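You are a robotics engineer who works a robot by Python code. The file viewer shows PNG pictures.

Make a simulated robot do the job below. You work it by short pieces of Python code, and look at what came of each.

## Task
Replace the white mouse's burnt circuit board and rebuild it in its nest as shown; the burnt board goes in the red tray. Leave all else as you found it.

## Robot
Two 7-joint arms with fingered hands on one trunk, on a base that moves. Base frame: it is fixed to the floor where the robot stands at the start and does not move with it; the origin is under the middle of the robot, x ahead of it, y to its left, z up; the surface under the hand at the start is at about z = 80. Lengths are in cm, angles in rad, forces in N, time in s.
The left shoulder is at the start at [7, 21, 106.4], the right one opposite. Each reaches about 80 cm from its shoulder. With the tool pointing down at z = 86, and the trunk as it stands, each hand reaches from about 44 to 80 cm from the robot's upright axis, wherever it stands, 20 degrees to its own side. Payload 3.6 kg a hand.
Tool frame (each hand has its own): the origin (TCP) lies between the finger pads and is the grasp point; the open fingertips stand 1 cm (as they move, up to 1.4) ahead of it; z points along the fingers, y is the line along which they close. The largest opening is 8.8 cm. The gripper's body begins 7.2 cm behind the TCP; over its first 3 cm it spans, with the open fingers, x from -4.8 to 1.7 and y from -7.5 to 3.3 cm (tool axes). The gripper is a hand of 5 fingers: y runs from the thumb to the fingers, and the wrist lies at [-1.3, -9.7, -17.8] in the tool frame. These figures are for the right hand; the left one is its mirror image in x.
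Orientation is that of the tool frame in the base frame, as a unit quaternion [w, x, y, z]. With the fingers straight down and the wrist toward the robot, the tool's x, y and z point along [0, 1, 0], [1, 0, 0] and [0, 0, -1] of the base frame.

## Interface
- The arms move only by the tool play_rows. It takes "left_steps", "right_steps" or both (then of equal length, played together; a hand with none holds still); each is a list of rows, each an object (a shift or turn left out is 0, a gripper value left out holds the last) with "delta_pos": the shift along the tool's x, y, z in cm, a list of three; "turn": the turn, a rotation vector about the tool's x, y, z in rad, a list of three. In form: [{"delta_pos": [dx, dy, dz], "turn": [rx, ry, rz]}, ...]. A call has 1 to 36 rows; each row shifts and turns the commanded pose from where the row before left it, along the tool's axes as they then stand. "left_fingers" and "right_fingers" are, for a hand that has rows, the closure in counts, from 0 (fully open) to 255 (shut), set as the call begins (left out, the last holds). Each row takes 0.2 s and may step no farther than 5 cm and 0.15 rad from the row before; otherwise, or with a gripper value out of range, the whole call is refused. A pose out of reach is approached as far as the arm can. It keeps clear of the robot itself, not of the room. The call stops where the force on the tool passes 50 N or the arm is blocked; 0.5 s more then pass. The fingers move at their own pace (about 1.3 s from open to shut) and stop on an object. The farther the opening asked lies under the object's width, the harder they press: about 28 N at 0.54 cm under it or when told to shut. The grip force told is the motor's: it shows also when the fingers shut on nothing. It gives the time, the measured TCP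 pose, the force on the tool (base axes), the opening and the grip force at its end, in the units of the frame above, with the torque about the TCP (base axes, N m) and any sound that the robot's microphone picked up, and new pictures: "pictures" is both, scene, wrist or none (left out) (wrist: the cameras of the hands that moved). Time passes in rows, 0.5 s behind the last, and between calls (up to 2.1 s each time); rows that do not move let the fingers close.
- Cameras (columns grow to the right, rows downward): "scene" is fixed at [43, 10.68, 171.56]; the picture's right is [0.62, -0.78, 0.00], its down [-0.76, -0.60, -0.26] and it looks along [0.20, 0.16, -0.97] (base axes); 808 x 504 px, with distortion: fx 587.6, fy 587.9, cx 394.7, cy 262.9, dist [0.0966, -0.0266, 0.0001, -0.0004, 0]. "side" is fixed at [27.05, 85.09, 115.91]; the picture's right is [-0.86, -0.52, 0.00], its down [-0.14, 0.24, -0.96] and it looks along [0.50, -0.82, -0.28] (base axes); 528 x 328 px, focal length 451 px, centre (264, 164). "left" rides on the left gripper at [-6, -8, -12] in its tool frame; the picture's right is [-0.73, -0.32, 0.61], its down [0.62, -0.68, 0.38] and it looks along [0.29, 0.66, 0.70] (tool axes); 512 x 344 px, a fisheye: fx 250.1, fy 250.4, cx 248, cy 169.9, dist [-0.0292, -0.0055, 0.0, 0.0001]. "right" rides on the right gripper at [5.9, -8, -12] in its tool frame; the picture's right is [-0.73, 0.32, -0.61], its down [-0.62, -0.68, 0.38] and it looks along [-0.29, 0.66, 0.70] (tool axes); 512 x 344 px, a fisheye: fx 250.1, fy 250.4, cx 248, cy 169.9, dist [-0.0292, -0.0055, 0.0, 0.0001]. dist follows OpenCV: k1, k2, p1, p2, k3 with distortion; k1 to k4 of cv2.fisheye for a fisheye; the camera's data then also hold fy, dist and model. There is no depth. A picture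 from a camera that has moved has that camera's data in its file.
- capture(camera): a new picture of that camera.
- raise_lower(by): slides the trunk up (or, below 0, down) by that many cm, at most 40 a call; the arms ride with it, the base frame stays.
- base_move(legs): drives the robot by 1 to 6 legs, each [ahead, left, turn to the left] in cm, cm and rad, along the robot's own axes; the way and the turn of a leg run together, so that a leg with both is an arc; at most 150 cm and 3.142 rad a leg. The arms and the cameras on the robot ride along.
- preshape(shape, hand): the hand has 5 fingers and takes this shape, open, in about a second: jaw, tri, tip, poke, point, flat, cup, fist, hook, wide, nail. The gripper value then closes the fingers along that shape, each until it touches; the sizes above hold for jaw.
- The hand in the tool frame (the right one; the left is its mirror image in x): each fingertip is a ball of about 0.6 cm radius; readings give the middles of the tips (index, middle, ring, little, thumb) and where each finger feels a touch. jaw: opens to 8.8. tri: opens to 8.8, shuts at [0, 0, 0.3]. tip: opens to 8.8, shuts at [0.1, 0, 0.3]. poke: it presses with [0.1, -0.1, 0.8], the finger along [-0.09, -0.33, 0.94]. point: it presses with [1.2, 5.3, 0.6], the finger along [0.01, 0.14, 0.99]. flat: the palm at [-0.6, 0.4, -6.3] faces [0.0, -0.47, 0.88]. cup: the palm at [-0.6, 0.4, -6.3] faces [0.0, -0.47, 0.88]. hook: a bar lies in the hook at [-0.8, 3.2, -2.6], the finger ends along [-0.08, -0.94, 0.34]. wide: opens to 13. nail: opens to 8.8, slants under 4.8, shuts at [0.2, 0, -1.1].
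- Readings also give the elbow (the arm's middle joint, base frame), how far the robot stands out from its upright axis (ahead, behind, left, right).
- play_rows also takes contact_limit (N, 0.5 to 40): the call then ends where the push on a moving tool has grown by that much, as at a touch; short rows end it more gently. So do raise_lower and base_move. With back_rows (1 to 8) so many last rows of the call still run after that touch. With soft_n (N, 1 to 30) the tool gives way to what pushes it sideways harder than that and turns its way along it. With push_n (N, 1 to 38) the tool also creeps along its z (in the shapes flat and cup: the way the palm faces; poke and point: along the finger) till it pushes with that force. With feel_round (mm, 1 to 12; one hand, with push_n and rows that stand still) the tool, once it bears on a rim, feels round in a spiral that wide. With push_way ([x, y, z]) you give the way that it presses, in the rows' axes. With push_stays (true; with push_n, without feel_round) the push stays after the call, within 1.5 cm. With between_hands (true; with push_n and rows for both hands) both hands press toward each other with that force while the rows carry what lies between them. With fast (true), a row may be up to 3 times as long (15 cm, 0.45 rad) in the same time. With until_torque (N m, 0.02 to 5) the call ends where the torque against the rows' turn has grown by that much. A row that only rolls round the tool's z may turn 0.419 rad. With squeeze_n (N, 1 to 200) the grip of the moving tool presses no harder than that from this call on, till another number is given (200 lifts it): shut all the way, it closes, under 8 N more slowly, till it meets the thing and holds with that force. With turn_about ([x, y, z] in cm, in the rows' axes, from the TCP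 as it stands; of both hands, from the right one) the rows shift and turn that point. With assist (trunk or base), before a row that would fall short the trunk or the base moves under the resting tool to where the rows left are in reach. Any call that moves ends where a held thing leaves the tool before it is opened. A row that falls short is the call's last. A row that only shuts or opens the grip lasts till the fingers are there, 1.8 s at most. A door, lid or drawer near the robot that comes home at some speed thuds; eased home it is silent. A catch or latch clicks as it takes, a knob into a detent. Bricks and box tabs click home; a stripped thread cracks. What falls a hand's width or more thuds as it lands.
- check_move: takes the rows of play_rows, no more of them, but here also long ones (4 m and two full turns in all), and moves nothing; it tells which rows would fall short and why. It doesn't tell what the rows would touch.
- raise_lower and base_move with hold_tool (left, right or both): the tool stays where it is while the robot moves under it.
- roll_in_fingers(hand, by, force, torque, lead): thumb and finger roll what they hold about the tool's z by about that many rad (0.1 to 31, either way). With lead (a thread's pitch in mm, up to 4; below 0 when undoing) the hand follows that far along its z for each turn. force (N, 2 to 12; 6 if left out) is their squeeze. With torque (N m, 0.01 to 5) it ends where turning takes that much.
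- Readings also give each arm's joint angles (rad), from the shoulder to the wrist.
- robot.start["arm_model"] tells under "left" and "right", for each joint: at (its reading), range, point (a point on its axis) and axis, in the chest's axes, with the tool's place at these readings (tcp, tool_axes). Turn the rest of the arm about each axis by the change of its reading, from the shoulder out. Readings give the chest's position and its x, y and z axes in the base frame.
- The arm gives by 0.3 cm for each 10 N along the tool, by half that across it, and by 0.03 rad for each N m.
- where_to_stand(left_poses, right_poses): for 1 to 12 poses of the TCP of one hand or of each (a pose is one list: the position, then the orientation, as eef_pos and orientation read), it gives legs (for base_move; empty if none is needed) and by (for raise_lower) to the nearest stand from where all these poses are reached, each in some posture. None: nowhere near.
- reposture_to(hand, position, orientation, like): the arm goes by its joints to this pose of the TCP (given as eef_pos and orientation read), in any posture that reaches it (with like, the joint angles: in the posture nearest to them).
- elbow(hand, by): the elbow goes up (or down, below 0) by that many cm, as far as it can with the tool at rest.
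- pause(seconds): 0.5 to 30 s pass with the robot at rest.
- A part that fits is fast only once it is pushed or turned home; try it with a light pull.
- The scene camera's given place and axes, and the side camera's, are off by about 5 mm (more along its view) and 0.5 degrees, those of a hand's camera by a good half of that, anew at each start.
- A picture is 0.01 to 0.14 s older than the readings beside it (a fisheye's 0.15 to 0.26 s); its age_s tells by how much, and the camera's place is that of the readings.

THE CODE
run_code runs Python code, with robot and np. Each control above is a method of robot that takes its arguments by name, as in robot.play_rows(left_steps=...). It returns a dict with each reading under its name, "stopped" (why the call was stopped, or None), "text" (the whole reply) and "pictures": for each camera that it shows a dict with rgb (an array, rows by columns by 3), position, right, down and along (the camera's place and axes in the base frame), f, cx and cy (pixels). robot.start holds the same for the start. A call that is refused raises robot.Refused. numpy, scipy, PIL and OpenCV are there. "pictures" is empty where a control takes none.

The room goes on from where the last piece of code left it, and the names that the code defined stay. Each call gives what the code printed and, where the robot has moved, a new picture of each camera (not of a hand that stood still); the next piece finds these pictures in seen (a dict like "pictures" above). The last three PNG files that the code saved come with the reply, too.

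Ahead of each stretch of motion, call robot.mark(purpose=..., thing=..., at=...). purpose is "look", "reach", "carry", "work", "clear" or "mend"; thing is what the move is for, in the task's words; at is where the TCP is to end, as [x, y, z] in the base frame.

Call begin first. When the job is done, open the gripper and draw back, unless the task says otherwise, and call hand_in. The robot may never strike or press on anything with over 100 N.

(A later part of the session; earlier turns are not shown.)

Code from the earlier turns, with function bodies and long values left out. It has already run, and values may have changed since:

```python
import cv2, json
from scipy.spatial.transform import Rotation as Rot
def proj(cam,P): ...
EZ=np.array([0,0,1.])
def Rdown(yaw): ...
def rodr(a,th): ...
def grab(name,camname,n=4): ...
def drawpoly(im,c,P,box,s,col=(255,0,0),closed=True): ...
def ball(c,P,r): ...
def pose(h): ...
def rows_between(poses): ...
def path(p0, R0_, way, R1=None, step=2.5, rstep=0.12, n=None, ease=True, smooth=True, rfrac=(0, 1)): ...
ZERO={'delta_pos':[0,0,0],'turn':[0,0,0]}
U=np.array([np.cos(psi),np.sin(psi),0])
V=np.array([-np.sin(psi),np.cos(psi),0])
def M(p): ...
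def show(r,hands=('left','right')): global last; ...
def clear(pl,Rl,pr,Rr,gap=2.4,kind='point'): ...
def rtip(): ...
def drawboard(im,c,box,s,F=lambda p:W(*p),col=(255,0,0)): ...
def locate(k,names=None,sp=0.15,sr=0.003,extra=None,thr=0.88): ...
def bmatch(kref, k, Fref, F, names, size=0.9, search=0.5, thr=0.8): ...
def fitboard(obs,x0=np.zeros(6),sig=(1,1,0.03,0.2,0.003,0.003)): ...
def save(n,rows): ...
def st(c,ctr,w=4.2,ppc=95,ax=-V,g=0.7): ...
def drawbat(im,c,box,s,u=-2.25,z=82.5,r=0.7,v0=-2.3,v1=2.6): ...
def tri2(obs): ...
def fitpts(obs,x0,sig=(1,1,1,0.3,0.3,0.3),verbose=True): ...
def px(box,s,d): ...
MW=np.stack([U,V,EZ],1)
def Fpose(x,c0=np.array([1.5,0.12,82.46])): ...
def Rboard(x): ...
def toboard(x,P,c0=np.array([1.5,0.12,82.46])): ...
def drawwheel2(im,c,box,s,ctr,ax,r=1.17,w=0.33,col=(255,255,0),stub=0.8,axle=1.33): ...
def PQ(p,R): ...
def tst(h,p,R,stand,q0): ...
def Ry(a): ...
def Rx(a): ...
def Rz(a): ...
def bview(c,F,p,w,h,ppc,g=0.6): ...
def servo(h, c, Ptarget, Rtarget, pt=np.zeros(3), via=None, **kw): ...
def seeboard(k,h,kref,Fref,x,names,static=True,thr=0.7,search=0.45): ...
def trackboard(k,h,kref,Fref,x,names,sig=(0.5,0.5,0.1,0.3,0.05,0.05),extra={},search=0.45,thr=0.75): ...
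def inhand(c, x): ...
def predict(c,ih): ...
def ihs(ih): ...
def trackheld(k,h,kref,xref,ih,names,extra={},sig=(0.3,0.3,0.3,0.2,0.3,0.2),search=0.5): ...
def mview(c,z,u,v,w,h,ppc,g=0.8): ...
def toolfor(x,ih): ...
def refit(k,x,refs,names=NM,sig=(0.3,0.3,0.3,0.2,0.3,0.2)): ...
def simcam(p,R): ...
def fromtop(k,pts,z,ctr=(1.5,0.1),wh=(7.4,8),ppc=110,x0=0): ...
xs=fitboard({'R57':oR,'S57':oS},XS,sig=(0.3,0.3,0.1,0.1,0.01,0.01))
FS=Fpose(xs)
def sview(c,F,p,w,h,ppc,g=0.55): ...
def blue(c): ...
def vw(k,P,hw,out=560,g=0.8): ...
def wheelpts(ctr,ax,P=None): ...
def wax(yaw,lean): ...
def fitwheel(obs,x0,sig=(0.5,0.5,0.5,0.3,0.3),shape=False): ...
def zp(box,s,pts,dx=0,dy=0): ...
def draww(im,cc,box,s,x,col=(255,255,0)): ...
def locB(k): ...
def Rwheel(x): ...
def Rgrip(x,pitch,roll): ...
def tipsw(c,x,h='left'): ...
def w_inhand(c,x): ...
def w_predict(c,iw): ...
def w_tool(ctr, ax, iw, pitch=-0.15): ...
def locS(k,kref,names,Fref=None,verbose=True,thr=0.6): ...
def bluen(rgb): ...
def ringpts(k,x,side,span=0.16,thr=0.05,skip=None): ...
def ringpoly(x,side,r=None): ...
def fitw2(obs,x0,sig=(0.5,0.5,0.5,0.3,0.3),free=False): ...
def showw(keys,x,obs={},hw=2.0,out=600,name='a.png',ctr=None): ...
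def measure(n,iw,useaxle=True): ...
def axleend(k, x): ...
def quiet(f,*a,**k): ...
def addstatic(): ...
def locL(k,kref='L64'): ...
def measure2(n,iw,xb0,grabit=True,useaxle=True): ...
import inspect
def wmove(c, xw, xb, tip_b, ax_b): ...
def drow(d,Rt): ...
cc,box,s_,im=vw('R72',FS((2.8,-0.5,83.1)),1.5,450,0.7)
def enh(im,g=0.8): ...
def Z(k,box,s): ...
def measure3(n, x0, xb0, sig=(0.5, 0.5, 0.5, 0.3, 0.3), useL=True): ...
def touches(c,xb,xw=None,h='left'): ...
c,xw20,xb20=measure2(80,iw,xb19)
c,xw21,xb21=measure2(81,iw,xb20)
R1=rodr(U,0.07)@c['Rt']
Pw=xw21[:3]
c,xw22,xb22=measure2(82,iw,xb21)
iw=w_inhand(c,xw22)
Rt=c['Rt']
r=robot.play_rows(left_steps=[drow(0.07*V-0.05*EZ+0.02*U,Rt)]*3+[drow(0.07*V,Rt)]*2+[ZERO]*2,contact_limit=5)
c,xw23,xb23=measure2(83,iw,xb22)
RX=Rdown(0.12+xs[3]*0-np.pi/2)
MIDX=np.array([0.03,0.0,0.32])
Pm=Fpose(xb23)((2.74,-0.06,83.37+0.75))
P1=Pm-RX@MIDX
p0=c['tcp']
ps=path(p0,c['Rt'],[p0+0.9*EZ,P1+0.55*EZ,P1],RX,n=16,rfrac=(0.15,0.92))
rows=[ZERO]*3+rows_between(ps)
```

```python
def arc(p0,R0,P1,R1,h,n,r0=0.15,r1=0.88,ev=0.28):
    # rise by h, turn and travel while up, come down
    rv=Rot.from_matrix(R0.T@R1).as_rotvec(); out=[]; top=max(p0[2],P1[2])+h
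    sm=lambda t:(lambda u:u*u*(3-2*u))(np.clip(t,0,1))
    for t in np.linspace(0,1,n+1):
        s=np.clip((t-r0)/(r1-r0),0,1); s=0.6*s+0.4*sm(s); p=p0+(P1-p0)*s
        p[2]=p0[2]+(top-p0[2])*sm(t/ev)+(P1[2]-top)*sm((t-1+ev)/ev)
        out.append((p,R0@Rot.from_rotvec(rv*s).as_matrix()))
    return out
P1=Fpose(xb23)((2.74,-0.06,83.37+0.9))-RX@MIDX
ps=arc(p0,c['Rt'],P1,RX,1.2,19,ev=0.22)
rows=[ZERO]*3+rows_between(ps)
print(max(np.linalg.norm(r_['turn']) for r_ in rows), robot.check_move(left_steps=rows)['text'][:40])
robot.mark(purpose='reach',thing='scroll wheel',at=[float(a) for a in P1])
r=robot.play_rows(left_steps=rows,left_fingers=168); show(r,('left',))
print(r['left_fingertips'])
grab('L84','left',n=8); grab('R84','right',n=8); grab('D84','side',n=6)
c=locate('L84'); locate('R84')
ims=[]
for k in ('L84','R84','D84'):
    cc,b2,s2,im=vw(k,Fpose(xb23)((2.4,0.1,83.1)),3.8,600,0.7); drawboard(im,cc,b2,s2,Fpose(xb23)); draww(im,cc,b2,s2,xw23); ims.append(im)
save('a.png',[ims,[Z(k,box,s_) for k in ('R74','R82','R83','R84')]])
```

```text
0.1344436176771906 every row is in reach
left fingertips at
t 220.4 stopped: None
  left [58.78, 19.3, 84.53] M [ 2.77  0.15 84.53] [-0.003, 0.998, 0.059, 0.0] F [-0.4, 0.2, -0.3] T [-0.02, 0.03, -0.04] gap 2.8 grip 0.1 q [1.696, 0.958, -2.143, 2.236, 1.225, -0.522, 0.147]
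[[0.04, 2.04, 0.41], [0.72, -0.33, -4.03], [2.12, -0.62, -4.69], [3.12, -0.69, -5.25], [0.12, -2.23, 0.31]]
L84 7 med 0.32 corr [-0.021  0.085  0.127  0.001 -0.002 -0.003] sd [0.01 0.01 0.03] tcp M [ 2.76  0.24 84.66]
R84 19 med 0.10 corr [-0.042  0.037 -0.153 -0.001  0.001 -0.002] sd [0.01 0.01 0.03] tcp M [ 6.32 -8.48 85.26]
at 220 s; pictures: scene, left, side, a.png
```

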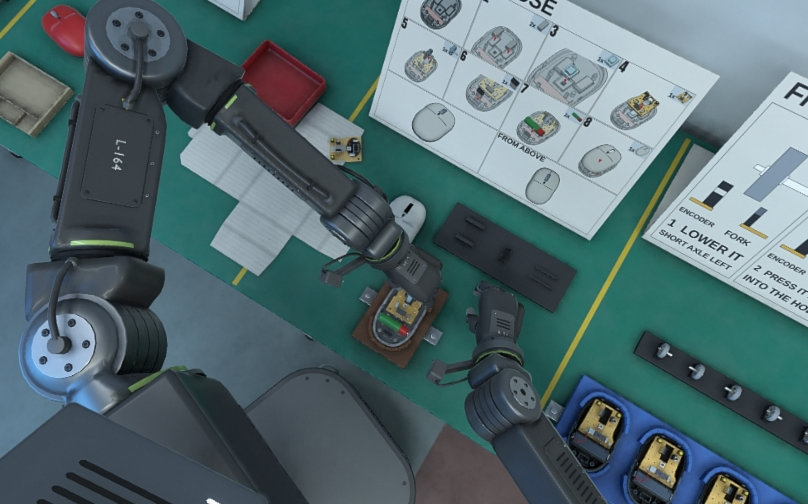

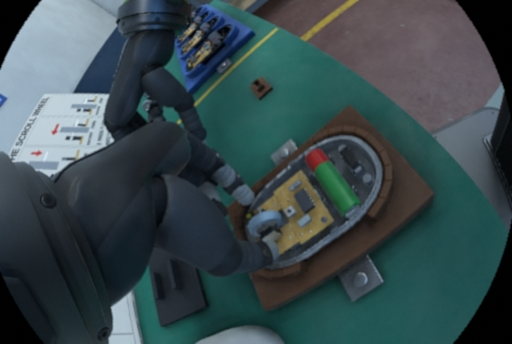

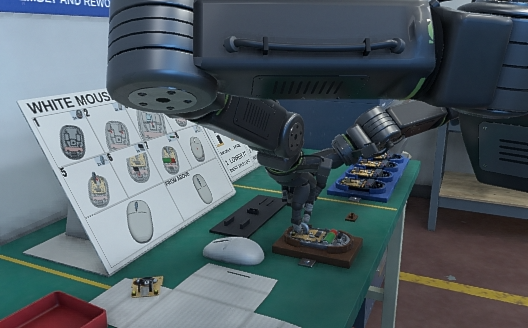

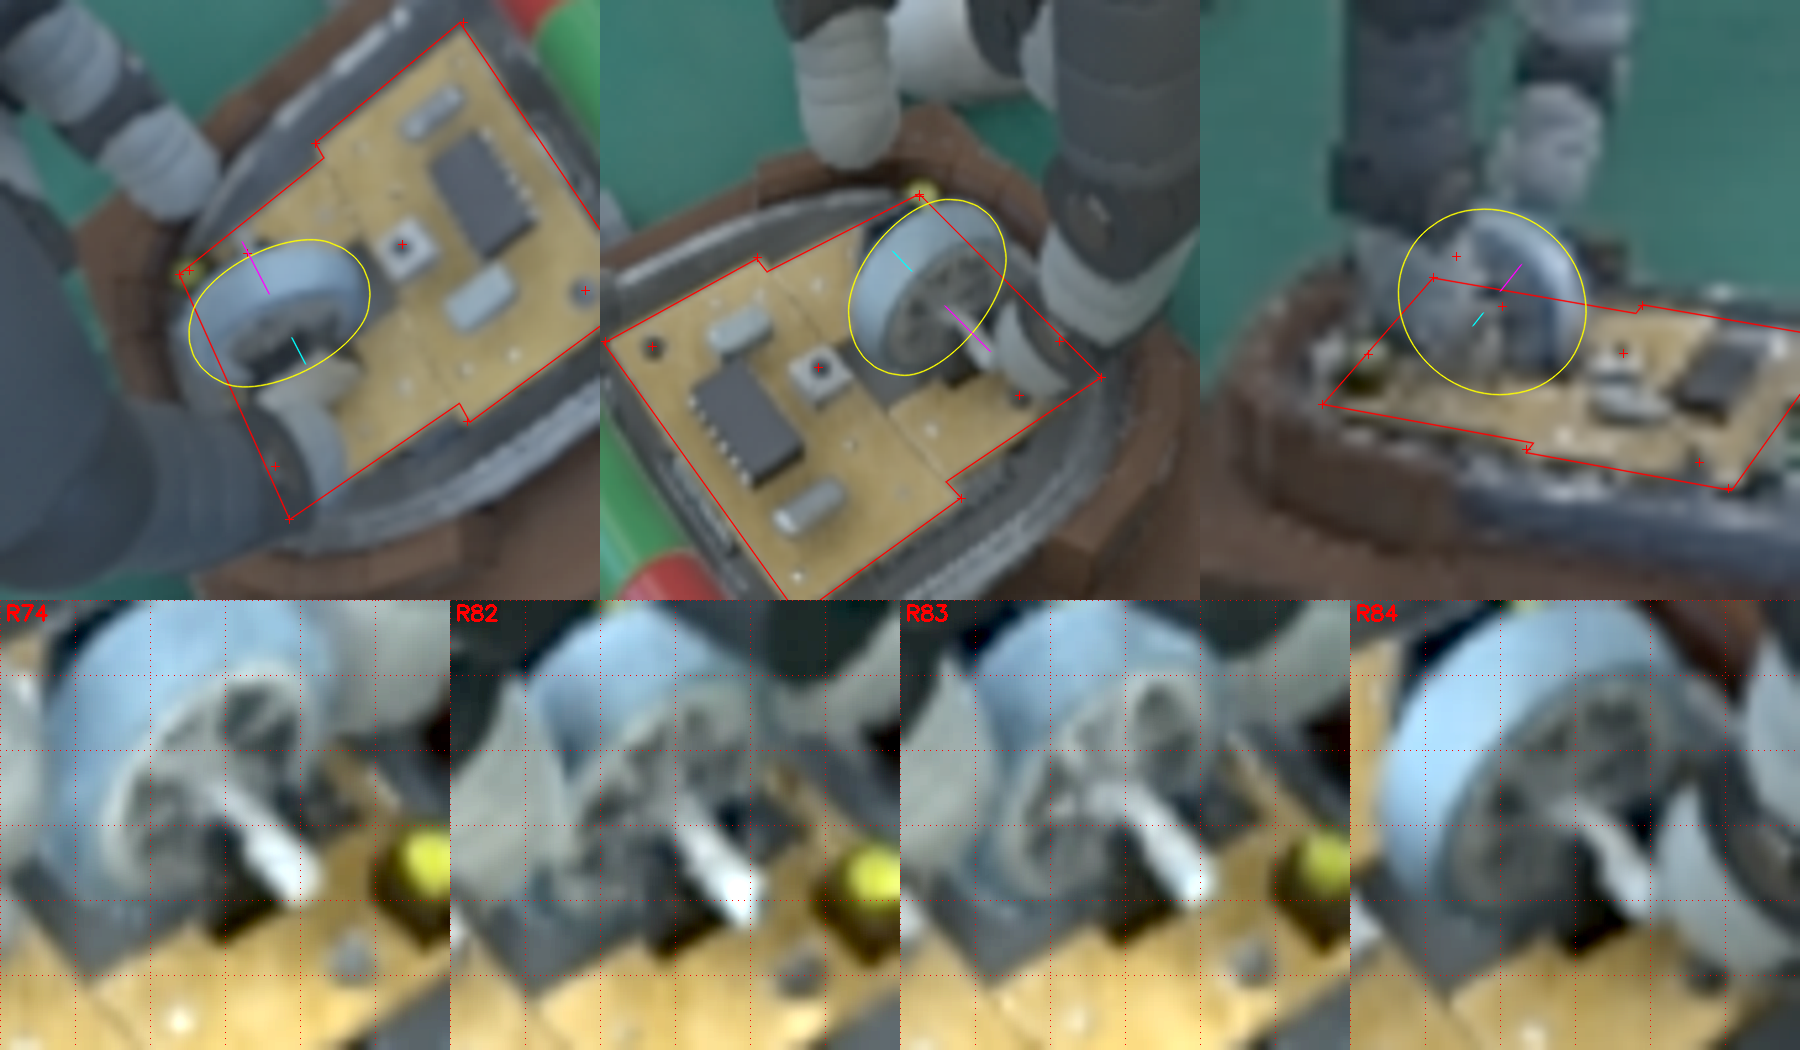

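```python
def fitb(kr,xb0,kl=None,klref='L64'):
    xb=np.array(xb0,float)
    for it in range(2):
        ob={kr:bmatch('R63',kr,FS,Fpose(xb),['bR','RL','RR','sR','pFR','pRL','sL','dpi'],thr=0.75,size=0.8,search=0.35)}
        if kl: ob[kl]=bmatch(klref,kl,FS,Fpose(xb),['pRL','RL','sL','sR','RR'],thr=0.7,size=0.8,search=0.35)
        xb=(quiet if it==0 else (lambda f,*a,**k:f(*a,**k)))(fitboard,ob,xb0,sig=(0.3,0.3,0.02,0.1,0.01,0.01))
    return xb
def fitwh(kl,kr,x,xb,axle=False):
    for it in range(4):
        obs={kr:dict(ringR=ringpts(kr,x,-1))}
        if kl: obs[kl]=dict(ringL=ringpts(kl,x,1))
        if axle and it: obs[kr]['axle']=axleend(kr,x)
        x=quiet(fitw2,obs,x)
    ax=wax(x[3],x[4]); print('wheel',toboard(xb,x[:3]).round(2),'axis',(MW.T@Rboard(xb).T@ax).round(3),'tip',toboard(xb,x[:3]+0.77*ax).round(2),'end',toboard(xb,x[:3]-1.27*ax).round(2)); return x,obs
xb24=fitb('R84',xb23,'L84'); xw24,obs=fitwh('L84','R84',xw23,xb24)
F=Fpose(xb24); ims=[]
tips=[c['tcp']+c['Rt']@np.array(last['left_fingertips'][i]) for i in (0,4)]
print([toboard(xb24,t).round(2) for t in tips])
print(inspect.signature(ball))
for k in ('L84','R84','D84'):
    cc,b2,s2,im=vw(k,F((2.8,0.0,83.6)),3.0,600,0.7); draww(im,cc,b2,s2,xw24)
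    for t in tips:
        uv=(proj(cc,t)[0]+0.5-b2[:2])*s2; rr=np.linalg.norm(proj(cc,t+0.55*cc['right'])[0]-proj(cc,t)[0])*s2; cv2.circle(im,(int(uv[0]),int(uv[1])),int(rr),(255,0,0),1)
    drawpoly(im,cc,[F(p) for p in ((2.33,0.68,83.63),(3.21,0.68,83.63),(3.21,1.1,83.63),(2.33,1.1,83.63))],b2,s2,(0,255,0))
    drawpoly(im,cc,[F(p) for p in ((2.33,1.1,83.63),(3.21,1.1,83.63),(3.21,1.1,82.46),(2.33,1.1,82.46))],b2,s2,(0,255,0))
    ims.append(im)
ims2=[]
for k,xx in (('L83',xb23),('L80',xb20),('L64',xs)):
    F2=Fpose(xx); cc,b2,s2,im=vw(k,F2((2.8,0.9,83.2)),1.5,600,0.7)
    drawpoly(im,cc,[F2(p) for p in ((2.33,0.68,83.63),(3.21,0.68,83.63),(3.21,1.1,83.63),(2.33,1.1,83.63))],b2,s2,(0,255,0))
    drawpoly(im,cc,[F2(p) for p in ((2.33,1.1,83.63),(3.21,1.1,83.63),(3.21,1.1,82.46),(2.33,1.1,82.46))],b2,s2,(0,255,0)); ims2.append(im)
save('a.png',[ims,ims2])
```

```text
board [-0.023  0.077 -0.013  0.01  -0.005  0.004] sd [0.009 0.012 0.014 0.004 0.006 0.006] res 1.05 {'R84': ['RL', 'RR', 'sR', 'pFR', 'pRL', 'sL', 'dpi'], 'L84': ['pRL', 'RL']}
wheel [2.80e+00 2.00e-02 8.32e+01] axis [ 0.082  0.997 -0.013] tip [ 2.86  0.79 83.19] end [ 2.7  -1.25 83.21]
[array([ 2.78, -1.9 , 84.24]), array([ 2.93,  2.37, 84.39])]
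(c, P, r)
at 220 s; pictures: a.png
```

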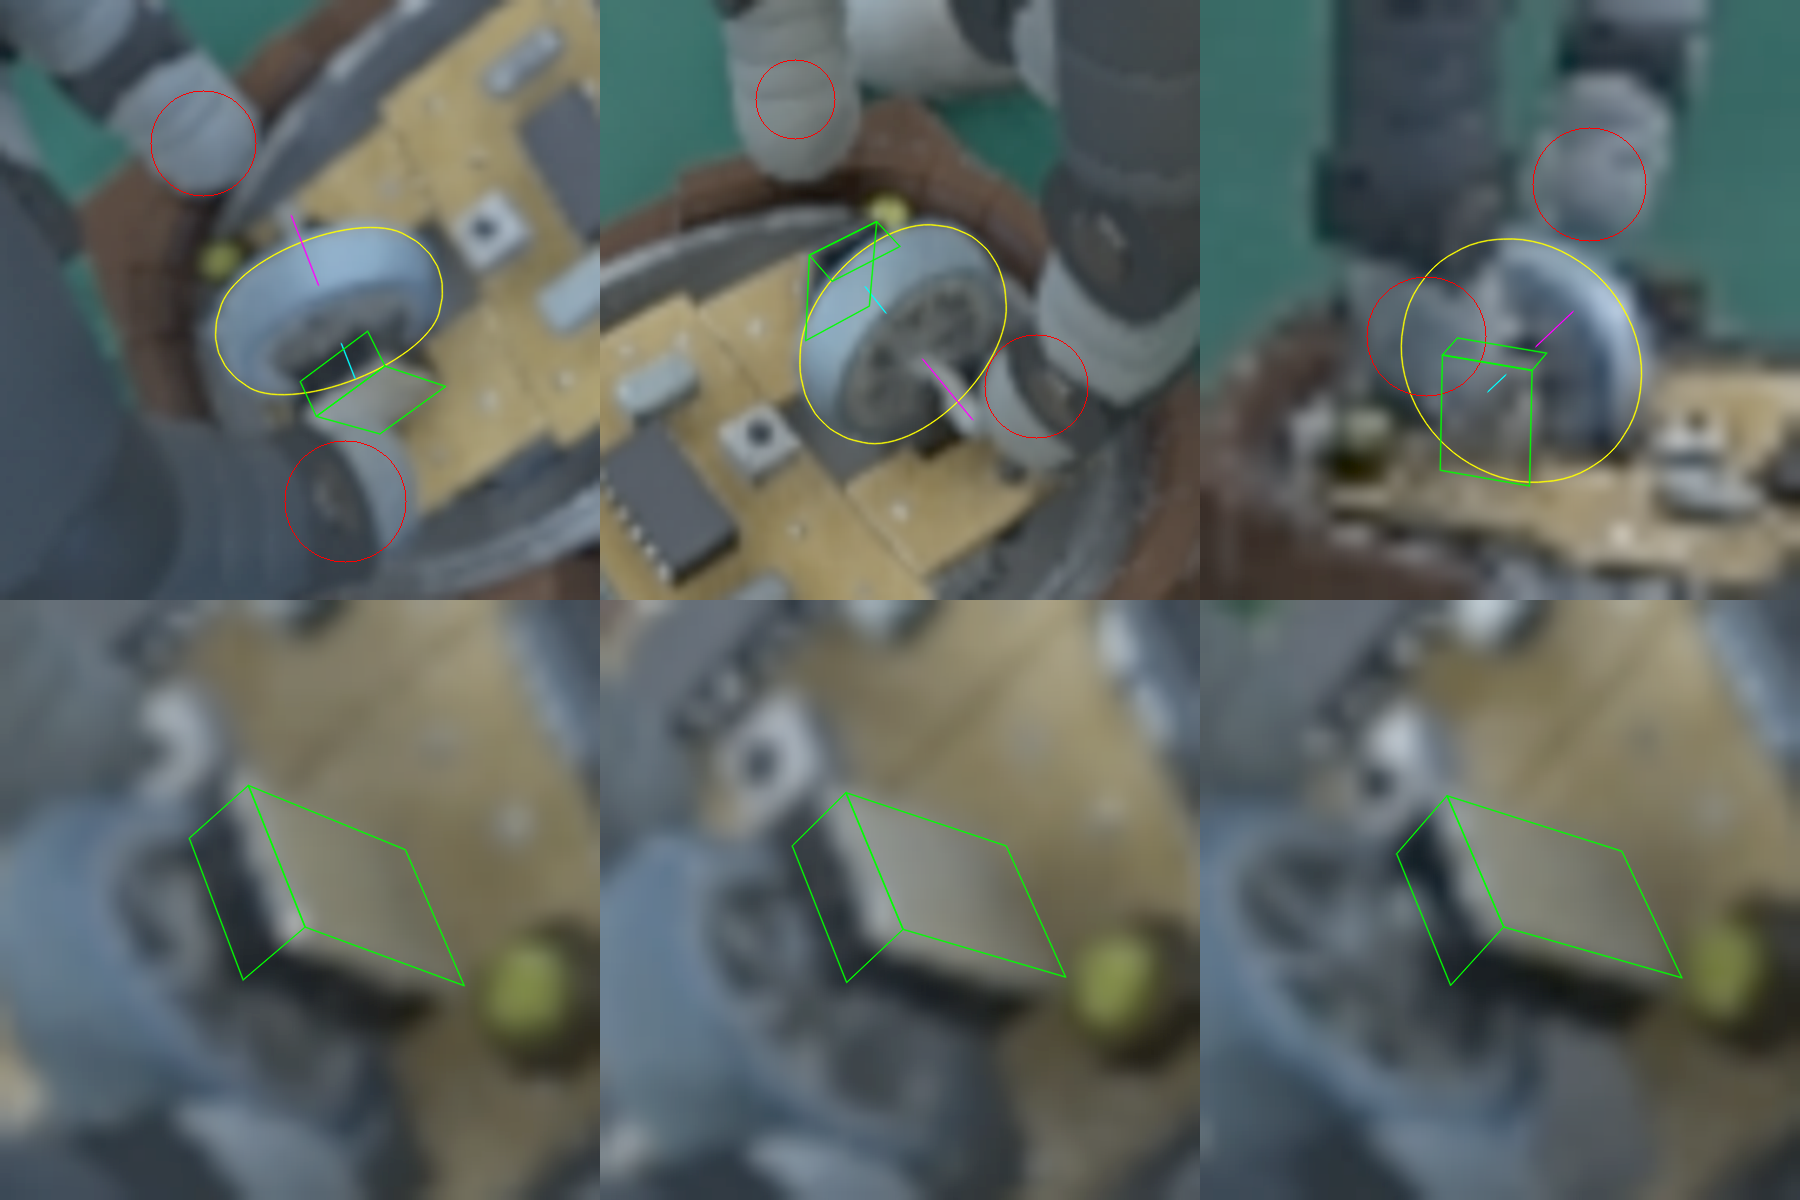

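```python
R1=rodr(EZ,0.035)@c['Rt']; tm=(np.array(last['left_fingertips'][0])+np.array(last['left_fingertips'][4]))/2
P1=F((2.72,-0.12,83.40))-R1@tm
print((M(P1)-M(c['tcp'])).round(2))
robot.mark(purpose='reach',thing='scroll wheel',at=[float(a) for a in P1])
p0=c['tcp']
r=robot.play_rows(left_steps=rows_between(path(p0,c['Rt'],[np.r_[P1[:2],p0[2]-0.2],P1],R1,n=5,rfrac=(0,0.5))),contact_limit=3); show(r,('left',))
def measX(n,xw,xb):
    kl,kr,kd='L%d'%n,'R%d'%n,'D%d'%n
    grab(kl,'left',n=8); grab(kr,'right',n=8); grab(kd,'side',n=6)
    c=locate(kl); locate(kr); xb=fitb(kr,xb,kl); xw,obs=fitwh(kl,kr,xw,xb); F=Fpose(xb); ims=[]
    tips=[c['tcp']+c['Rt']@np.array(last['left_fingertips'][i]) for i in (0,4)]
    print('tips',[toboard(xb,t).round(2).tolist() for t in tips]); touches(c,xb)
    for k in (kl,kr,kd):
        cc,b2,s2,im=vw(k,F((2.8,0.0,83.2)),3.0,600,0.7); draww(im,cc,b2,s2,xw); drawboard(im,cc,b2,s2,F)
        for t in tips:
            uv=(proj(cc,t)[0]+0.5-b2[:2])*s2; rr=np.linalg.norm(proj(cc,t+0.55*cc['right'])[0]-proj(cc,t)[0])*s2; cv2.circle(im,(int(uv[0]),int(uv[1])),int(rr),(255,0,0),1)
        ims.append(im)
    save('a.png',[ims,[Z(k,box,s_) for k in ('R74','R83','R%d'%(n-1),kr)]]); return c,xw,xb
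c,xw25,xb25=measX(85,xw24,xb24)
```

```text
[-0.13 -0.36 -0.91]
t 221.8 stopped: None
  left [58.56, 19.09, 83.65] M [ 2.520e+00 -3.000e-02  8.365e+01] [0.001, 0.997, 0.077, 0.001] F [-0.4, -0.1, 0.4] T [-0.01, -0.03, 0.0] gap 2.8 grip 0.0 q [1.644, 0.956, -2.119, 2.241, 1.112, -0.529, 0.258]
L85 6 med 0.10 corr [ 0.001 -0.061  0.092  0.001 -0.001 -0.002] sd [0.01 0.01 0.03] tcp M [ 2.52 -0.09 83.74]
R85 18 med 0.10 corr [-0.047  0.048 -0.149 -0.001  0.001 -0.003] sd [0.01 0.01 0.03] tcp M [ 6.32 -8.47 85.27]
board [-0.013  0.078 -0.01   0.009 -0.005 -0.006] sd [0.008 0.01  0.013 0.004 0.006 0.007] res 0.59 {'R85': ['RL', 'RR', 'sR', 'pRL', 'sL', 'dpi'], 'L85': ['pRL', 'RL', 'sL']}
wheel [2.77e+00 3.00e-02 8.32e+01] axis [ 0.043  0.999 -0.001] tip [ 2.8  0.8 83.2] end [ 2.71 -1.24 83.21]
tips [[2.62, -2.22, 83.33], [2.6, 2.05, 83.44]]
0 tip [0.04, 2.04, 0.41] touch None 
4 tip [0.12, -2.23, 0.31] touch None
at 222 s; pictures: scene, left, side, a.png
```

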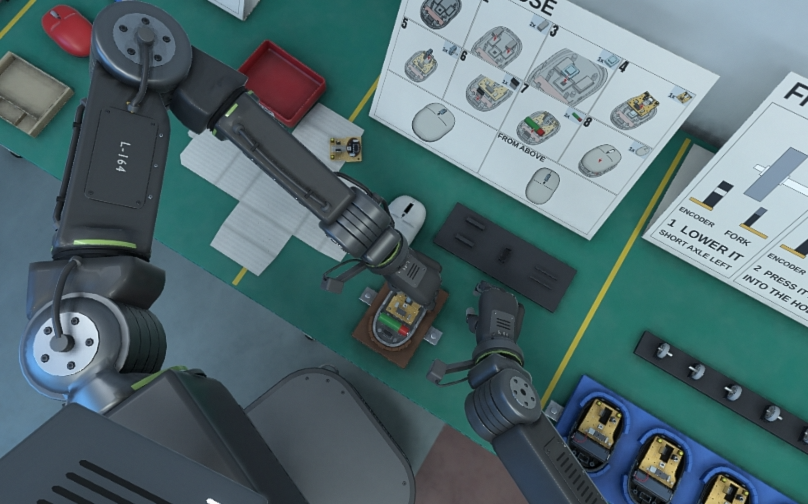

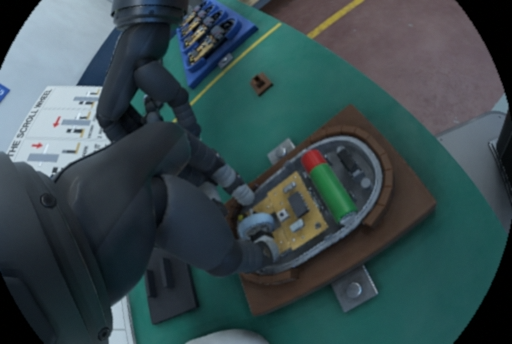

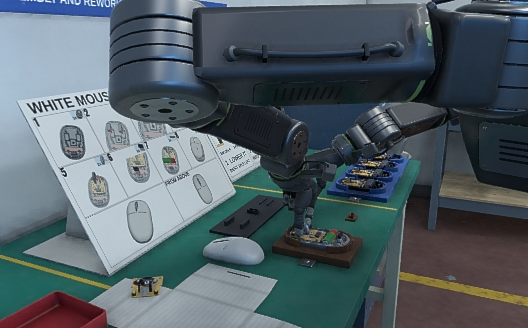

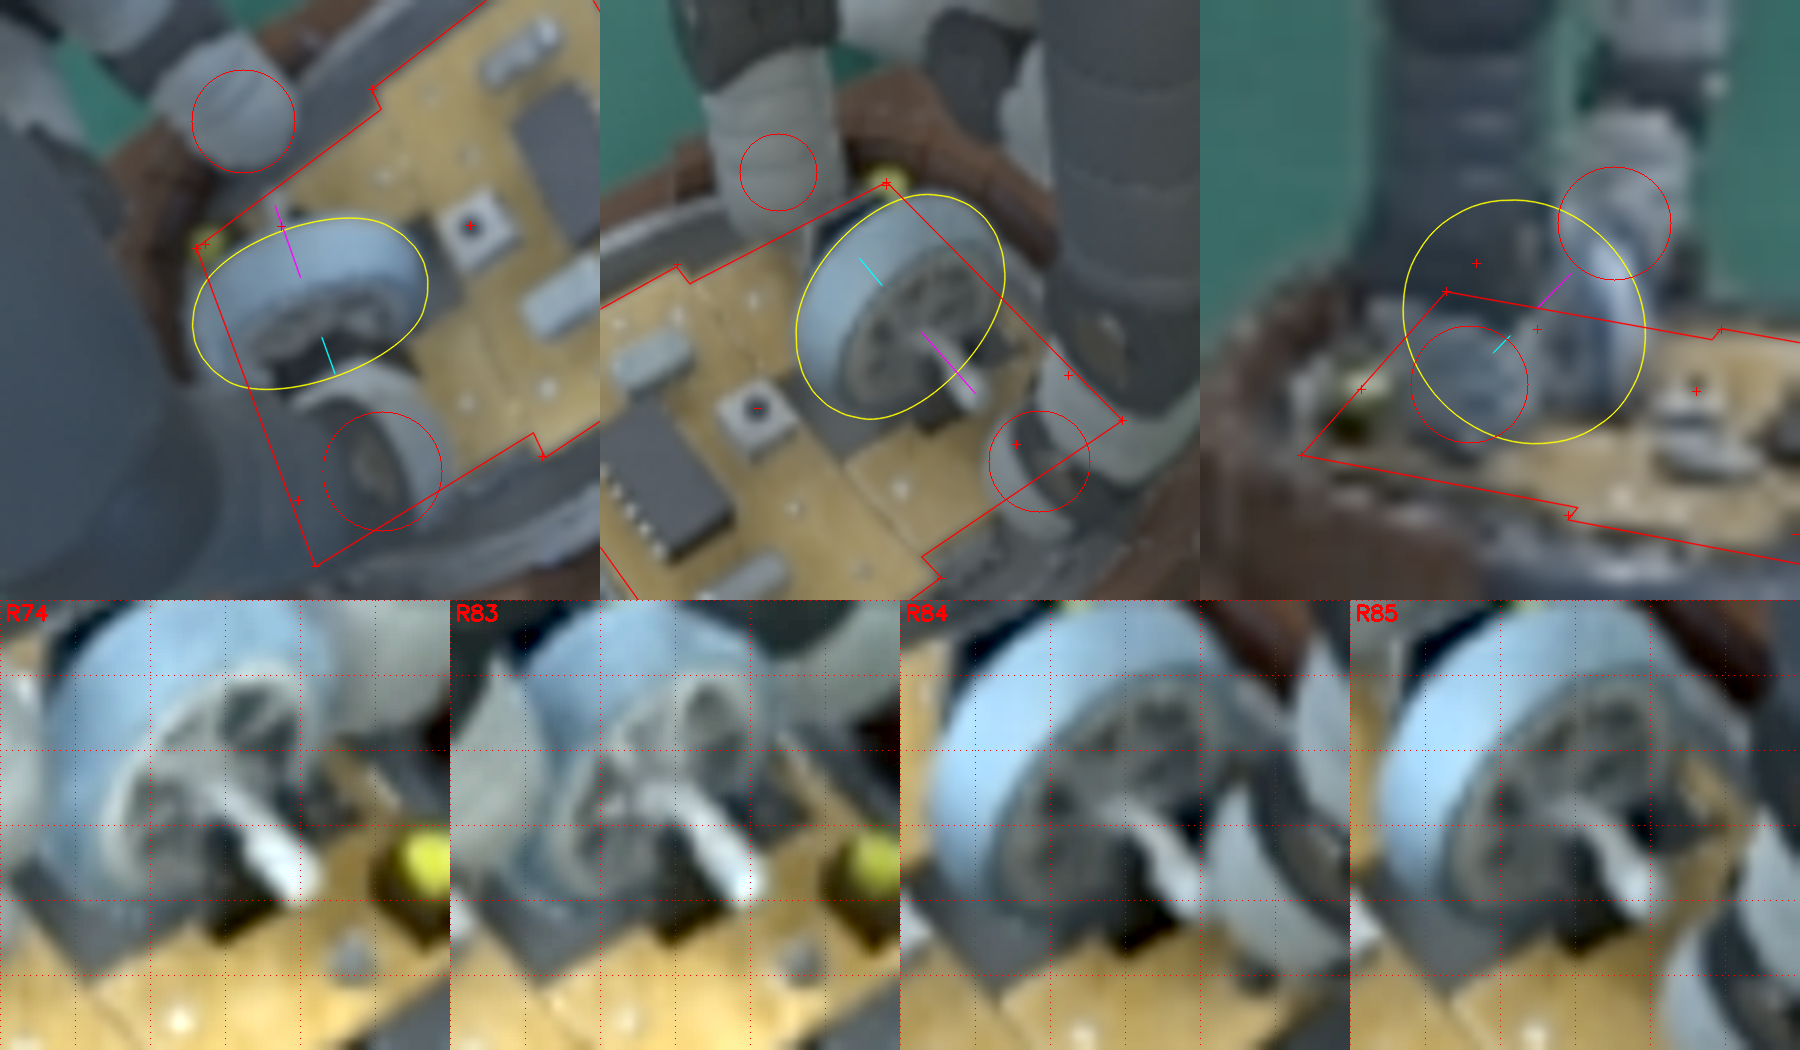

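```python
Rt=c['Rt']
robot.mark(purpose='work',thing='scroll wheel',at=[float(a) for a in c['tcp']+0.12*U])
r=robot.play_rows(left_steps=[drow(0.14*U,Rt)]+[ZERO]*5,left_fingers=255,squeeze_n=6); show(r,('left',))
c,xw26,xb26=measX(86,xw25,xb25)
```

```text
t 223.4 stopped: None
  left [58.62, 19.04, 83.74] M [ 2.58 -0.09 83.74] [0.001, 0.997, 0.077, 0.001] F [0.6, 0.1, 1.0] T [0.0, -0.02, -0.03] gap 1.94 grip 6.0 q [1.646, 0.955, -2.121, 2.238, 1.119, -0.527, 0.251]
  | left_mean force: [0.13, -0.06, 1.01]
  | left_touch: [[0.27, 1.33, 0.84], -, -, -, [-0.05, -1.18, 0.28]]
  | right_mean force: [0.34, 0.1, -0.03]
L86 6 med 0.18 corr [ 0.072  0.034 -0.071  0.     0.    -0.001] sd [0.01 0.01 0.03] tcp M [ 2.650e+00 -6.000e-02  8.367e+01]
R86 19 med 0.09 corr [-0.042  0.044 -0.155 -0.001  0.001 -0.003] sd [0.01 0.01 0.03] tcp M [ 6.32 -8.48 85.26]
board [-0.008 -0.024  0.06   0.     0.031  0.007] sd [0.008 0.01  0.013 0.004 0.006 0.007] res 0.92 {'R86': ['RL', 'RR', 'sR', 'pRL', 'sL', 'dpi'], 'L86': ['pRL', 'RL', 'sL']}
wheel [ 2.78  0.12 83.49] axis [ 0.081  0.94  -0.331] tip [ 2.85  0.85 83.23] end [ 2.68 -1.07 83.91]
tips [[2.75, -1.36, 83.38], [2.54, 1.65, 83.38]]
0 tip [0.05, 1.35, 0.29] touch [ 2.97 -1.35 82.83] 
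4 tip [-0.06, -1.66, 0.19] touch [ 2.57  1.16 83.3 ]
at 223 s; pictures: scene, left, side, a.png
```

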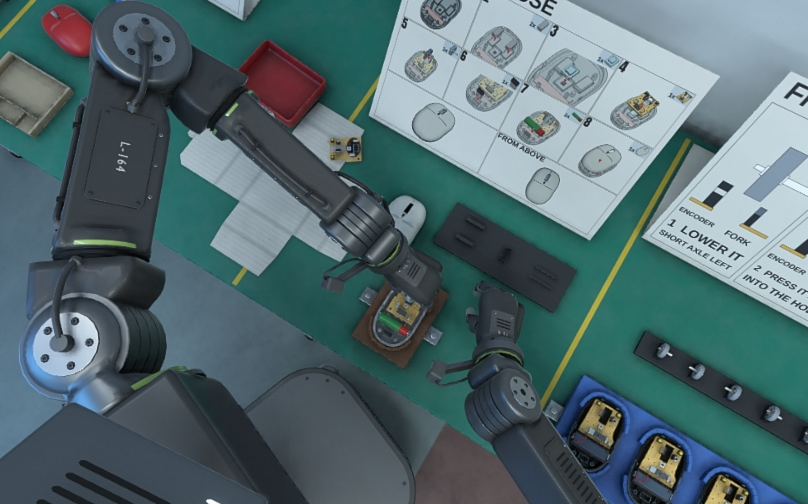

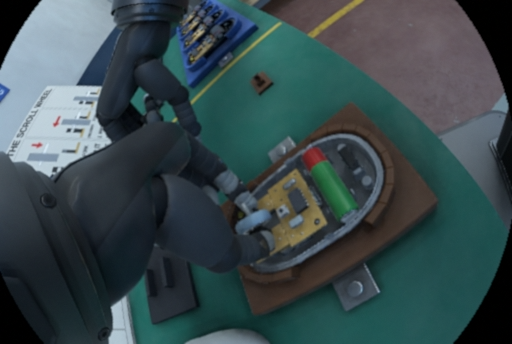

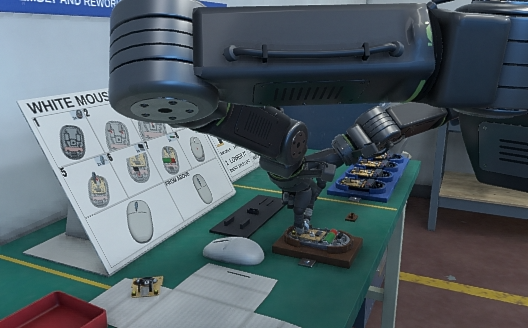

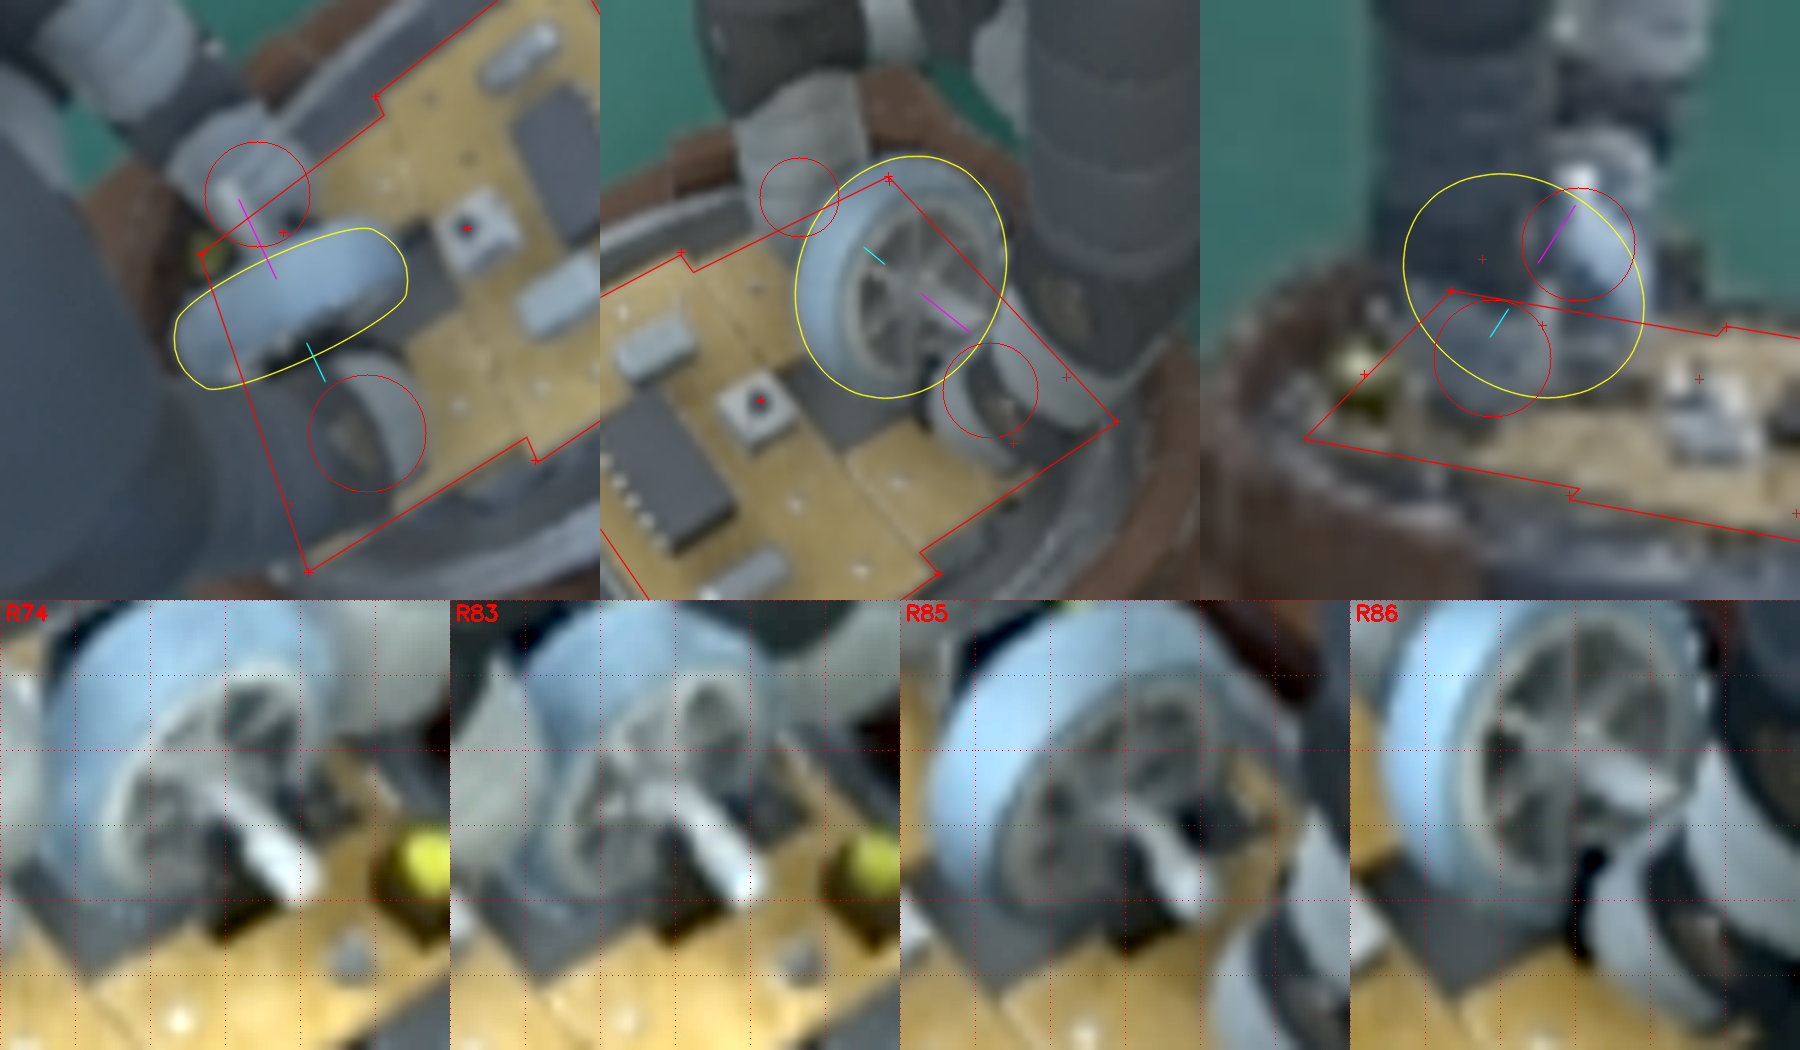

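```python
robot.mark(purpose='mend',thing='scroll wheel',at=[float(a) for a in c['tcp']])
r=robot.play_rows(left_steps=[ZERO]*3,left_fingers=175); show(r,('left',))
c,xw27,xb27=measX(87,xw25,xb25)
```

```text
t 225.1 stopped: None
  left [58.62, 19.04, 83.7] M [ 2.58 -0.09 83.7 ] [0.001, 0.997, 0.077, 0.001] F [-0.3, -0.2, 0.3] T [-0.01, 0.03, 0.02] gap 2.93 grip 0.0 q [1.644, 0.955, -2.121, 2.238, 1.117, -0.527, 0.251]
  | left_mean force: [0.3, -0.05, 0.26]
  | right_mean force: [0.13, 0.04, -0.05]
L87 7 med 0.20 corr [ 0.059  0.034 -0.083  0.     0.    -0.002] sd [0.01 0.01 0.03] tcp M [ 2.640e+00 -6.000e-02  8.362e+01]
R87 19 med 0.10 corr [-0.041  0.045 -0.154 -0.001  0.001 -0.003] sd [0.01 0.01 0.03] tcp M [ 6.32 -8.48 85.26]
board [-0.022 -0.028 -0.001  0.002 -0.005 -0.007] sd [0.008 0.01  0.013 0.004 0.006 0.007] res 0.58 {'R87': ['RL', 'RR', 'sR', 'pRL', 'sL', 'dpi'], 'L87': ['pRL', 'RL', 'sL']}
wheel [2.750e+00 8.000e-02 8.331e+01] axis [ 0.09   0.975 -0.201] tip [ 2.82  0.83 83.16] end [ 2.64 -1.16 83.57]
tips [[2.71, -1.94, 83.38], [2.58, 1.93, 83.42]]
0 tip [-0.02, 1.9, 0.22] touch None 
4 tip [-0.03, -1.97, 0.2] touch None
at 225 s; pictures: scene, left, side, a.png
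```

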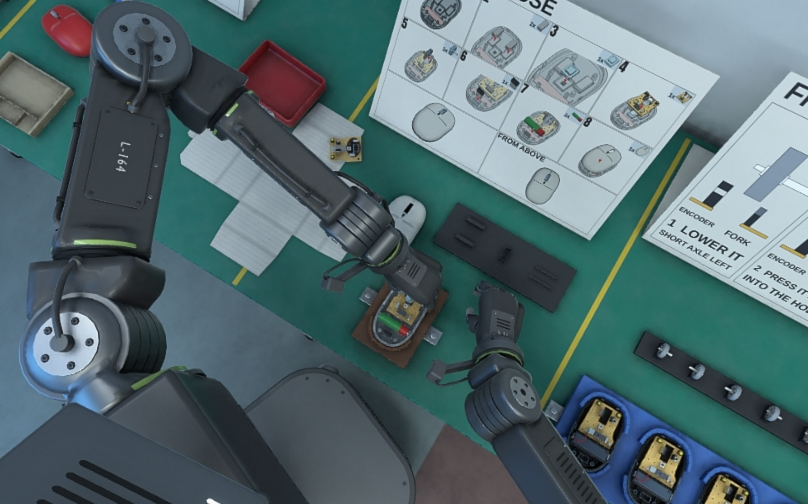

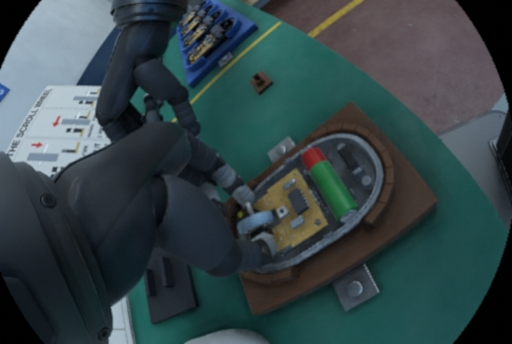

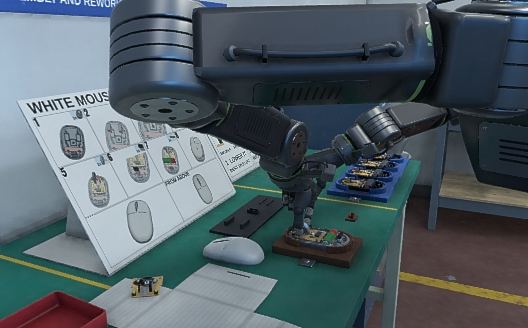

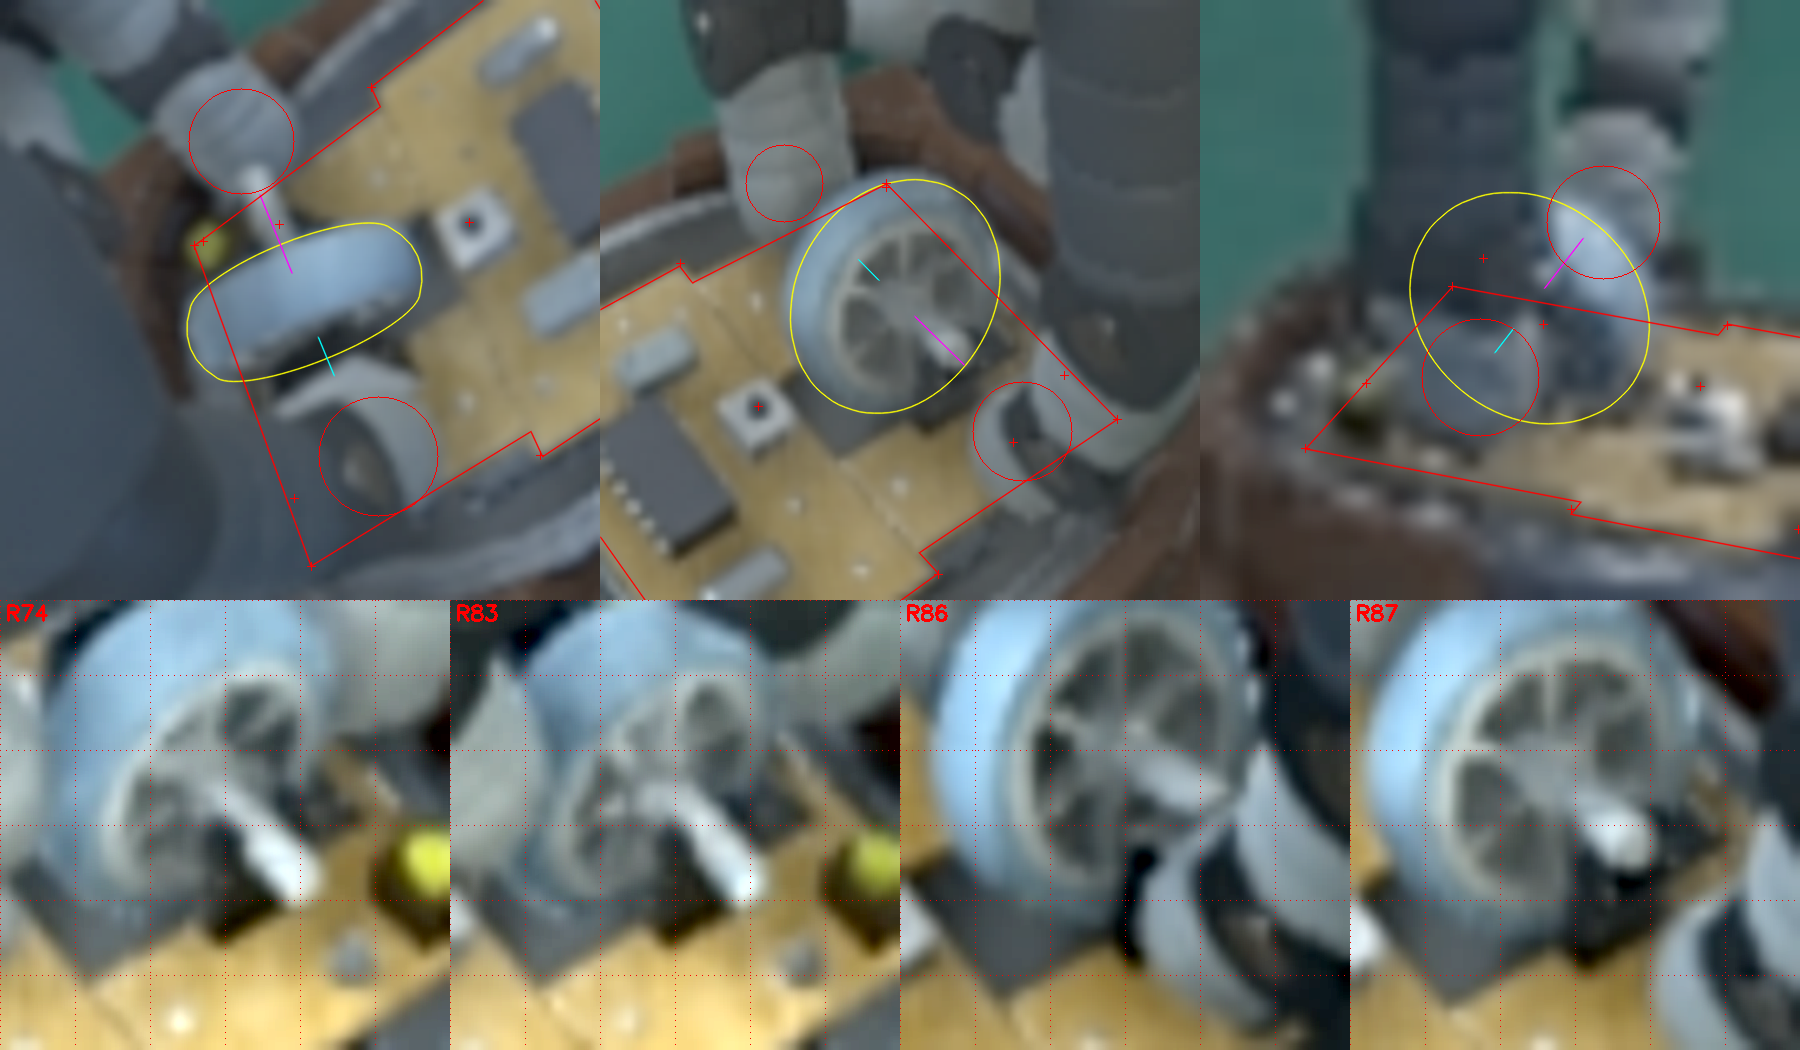

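```python
F=Fpose(xb27); ims=[]
FORK=[(2.42,-0.67,83.4),(3.2,-0.67,83.4),(3.2,-0.87,83.4),(2.42,-0.87,83.4)]
for k in ('L87','R87'):
    cc,b2,s2,im=vw(k,F((2.7,-0.9,83.4)),1.3,700,0.7); im=enh(im); print(k,b2,s2)
    drawpoly(im,cc,[F(p) for p in FORK],b2,s2,(0,255,0)); ims.append(im)
cc,b2,s2,im=vw('R63',FS((2.7,-0.9,83.2)),1.3,700,0.7); im=enh(im,0.45); drawpoly(im,cc,[FS(p) for p in FORK],b2,s2,(0,255,0)); ims.append(im)
save('a.png',[ims])
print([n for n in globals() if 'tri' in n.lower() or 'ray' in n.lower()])
```

```text
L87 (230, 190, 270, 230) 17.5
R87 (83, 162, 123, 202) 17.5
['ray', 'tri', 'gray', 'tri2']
at 225 s; pictures: none, as the robot has not moved
```

```python
print([i.shape for i in ims])
save('c.png',[ims])
```

```text
[(700, 700, 3), (700, 700, 3), (700, 700, 3)]
at 225 s; pictures: none, as the robot has not moved
```

```python
save('a.png',[ims[:2],ims[2:]])
```

```text
at 225 s; pictures: a.png
```

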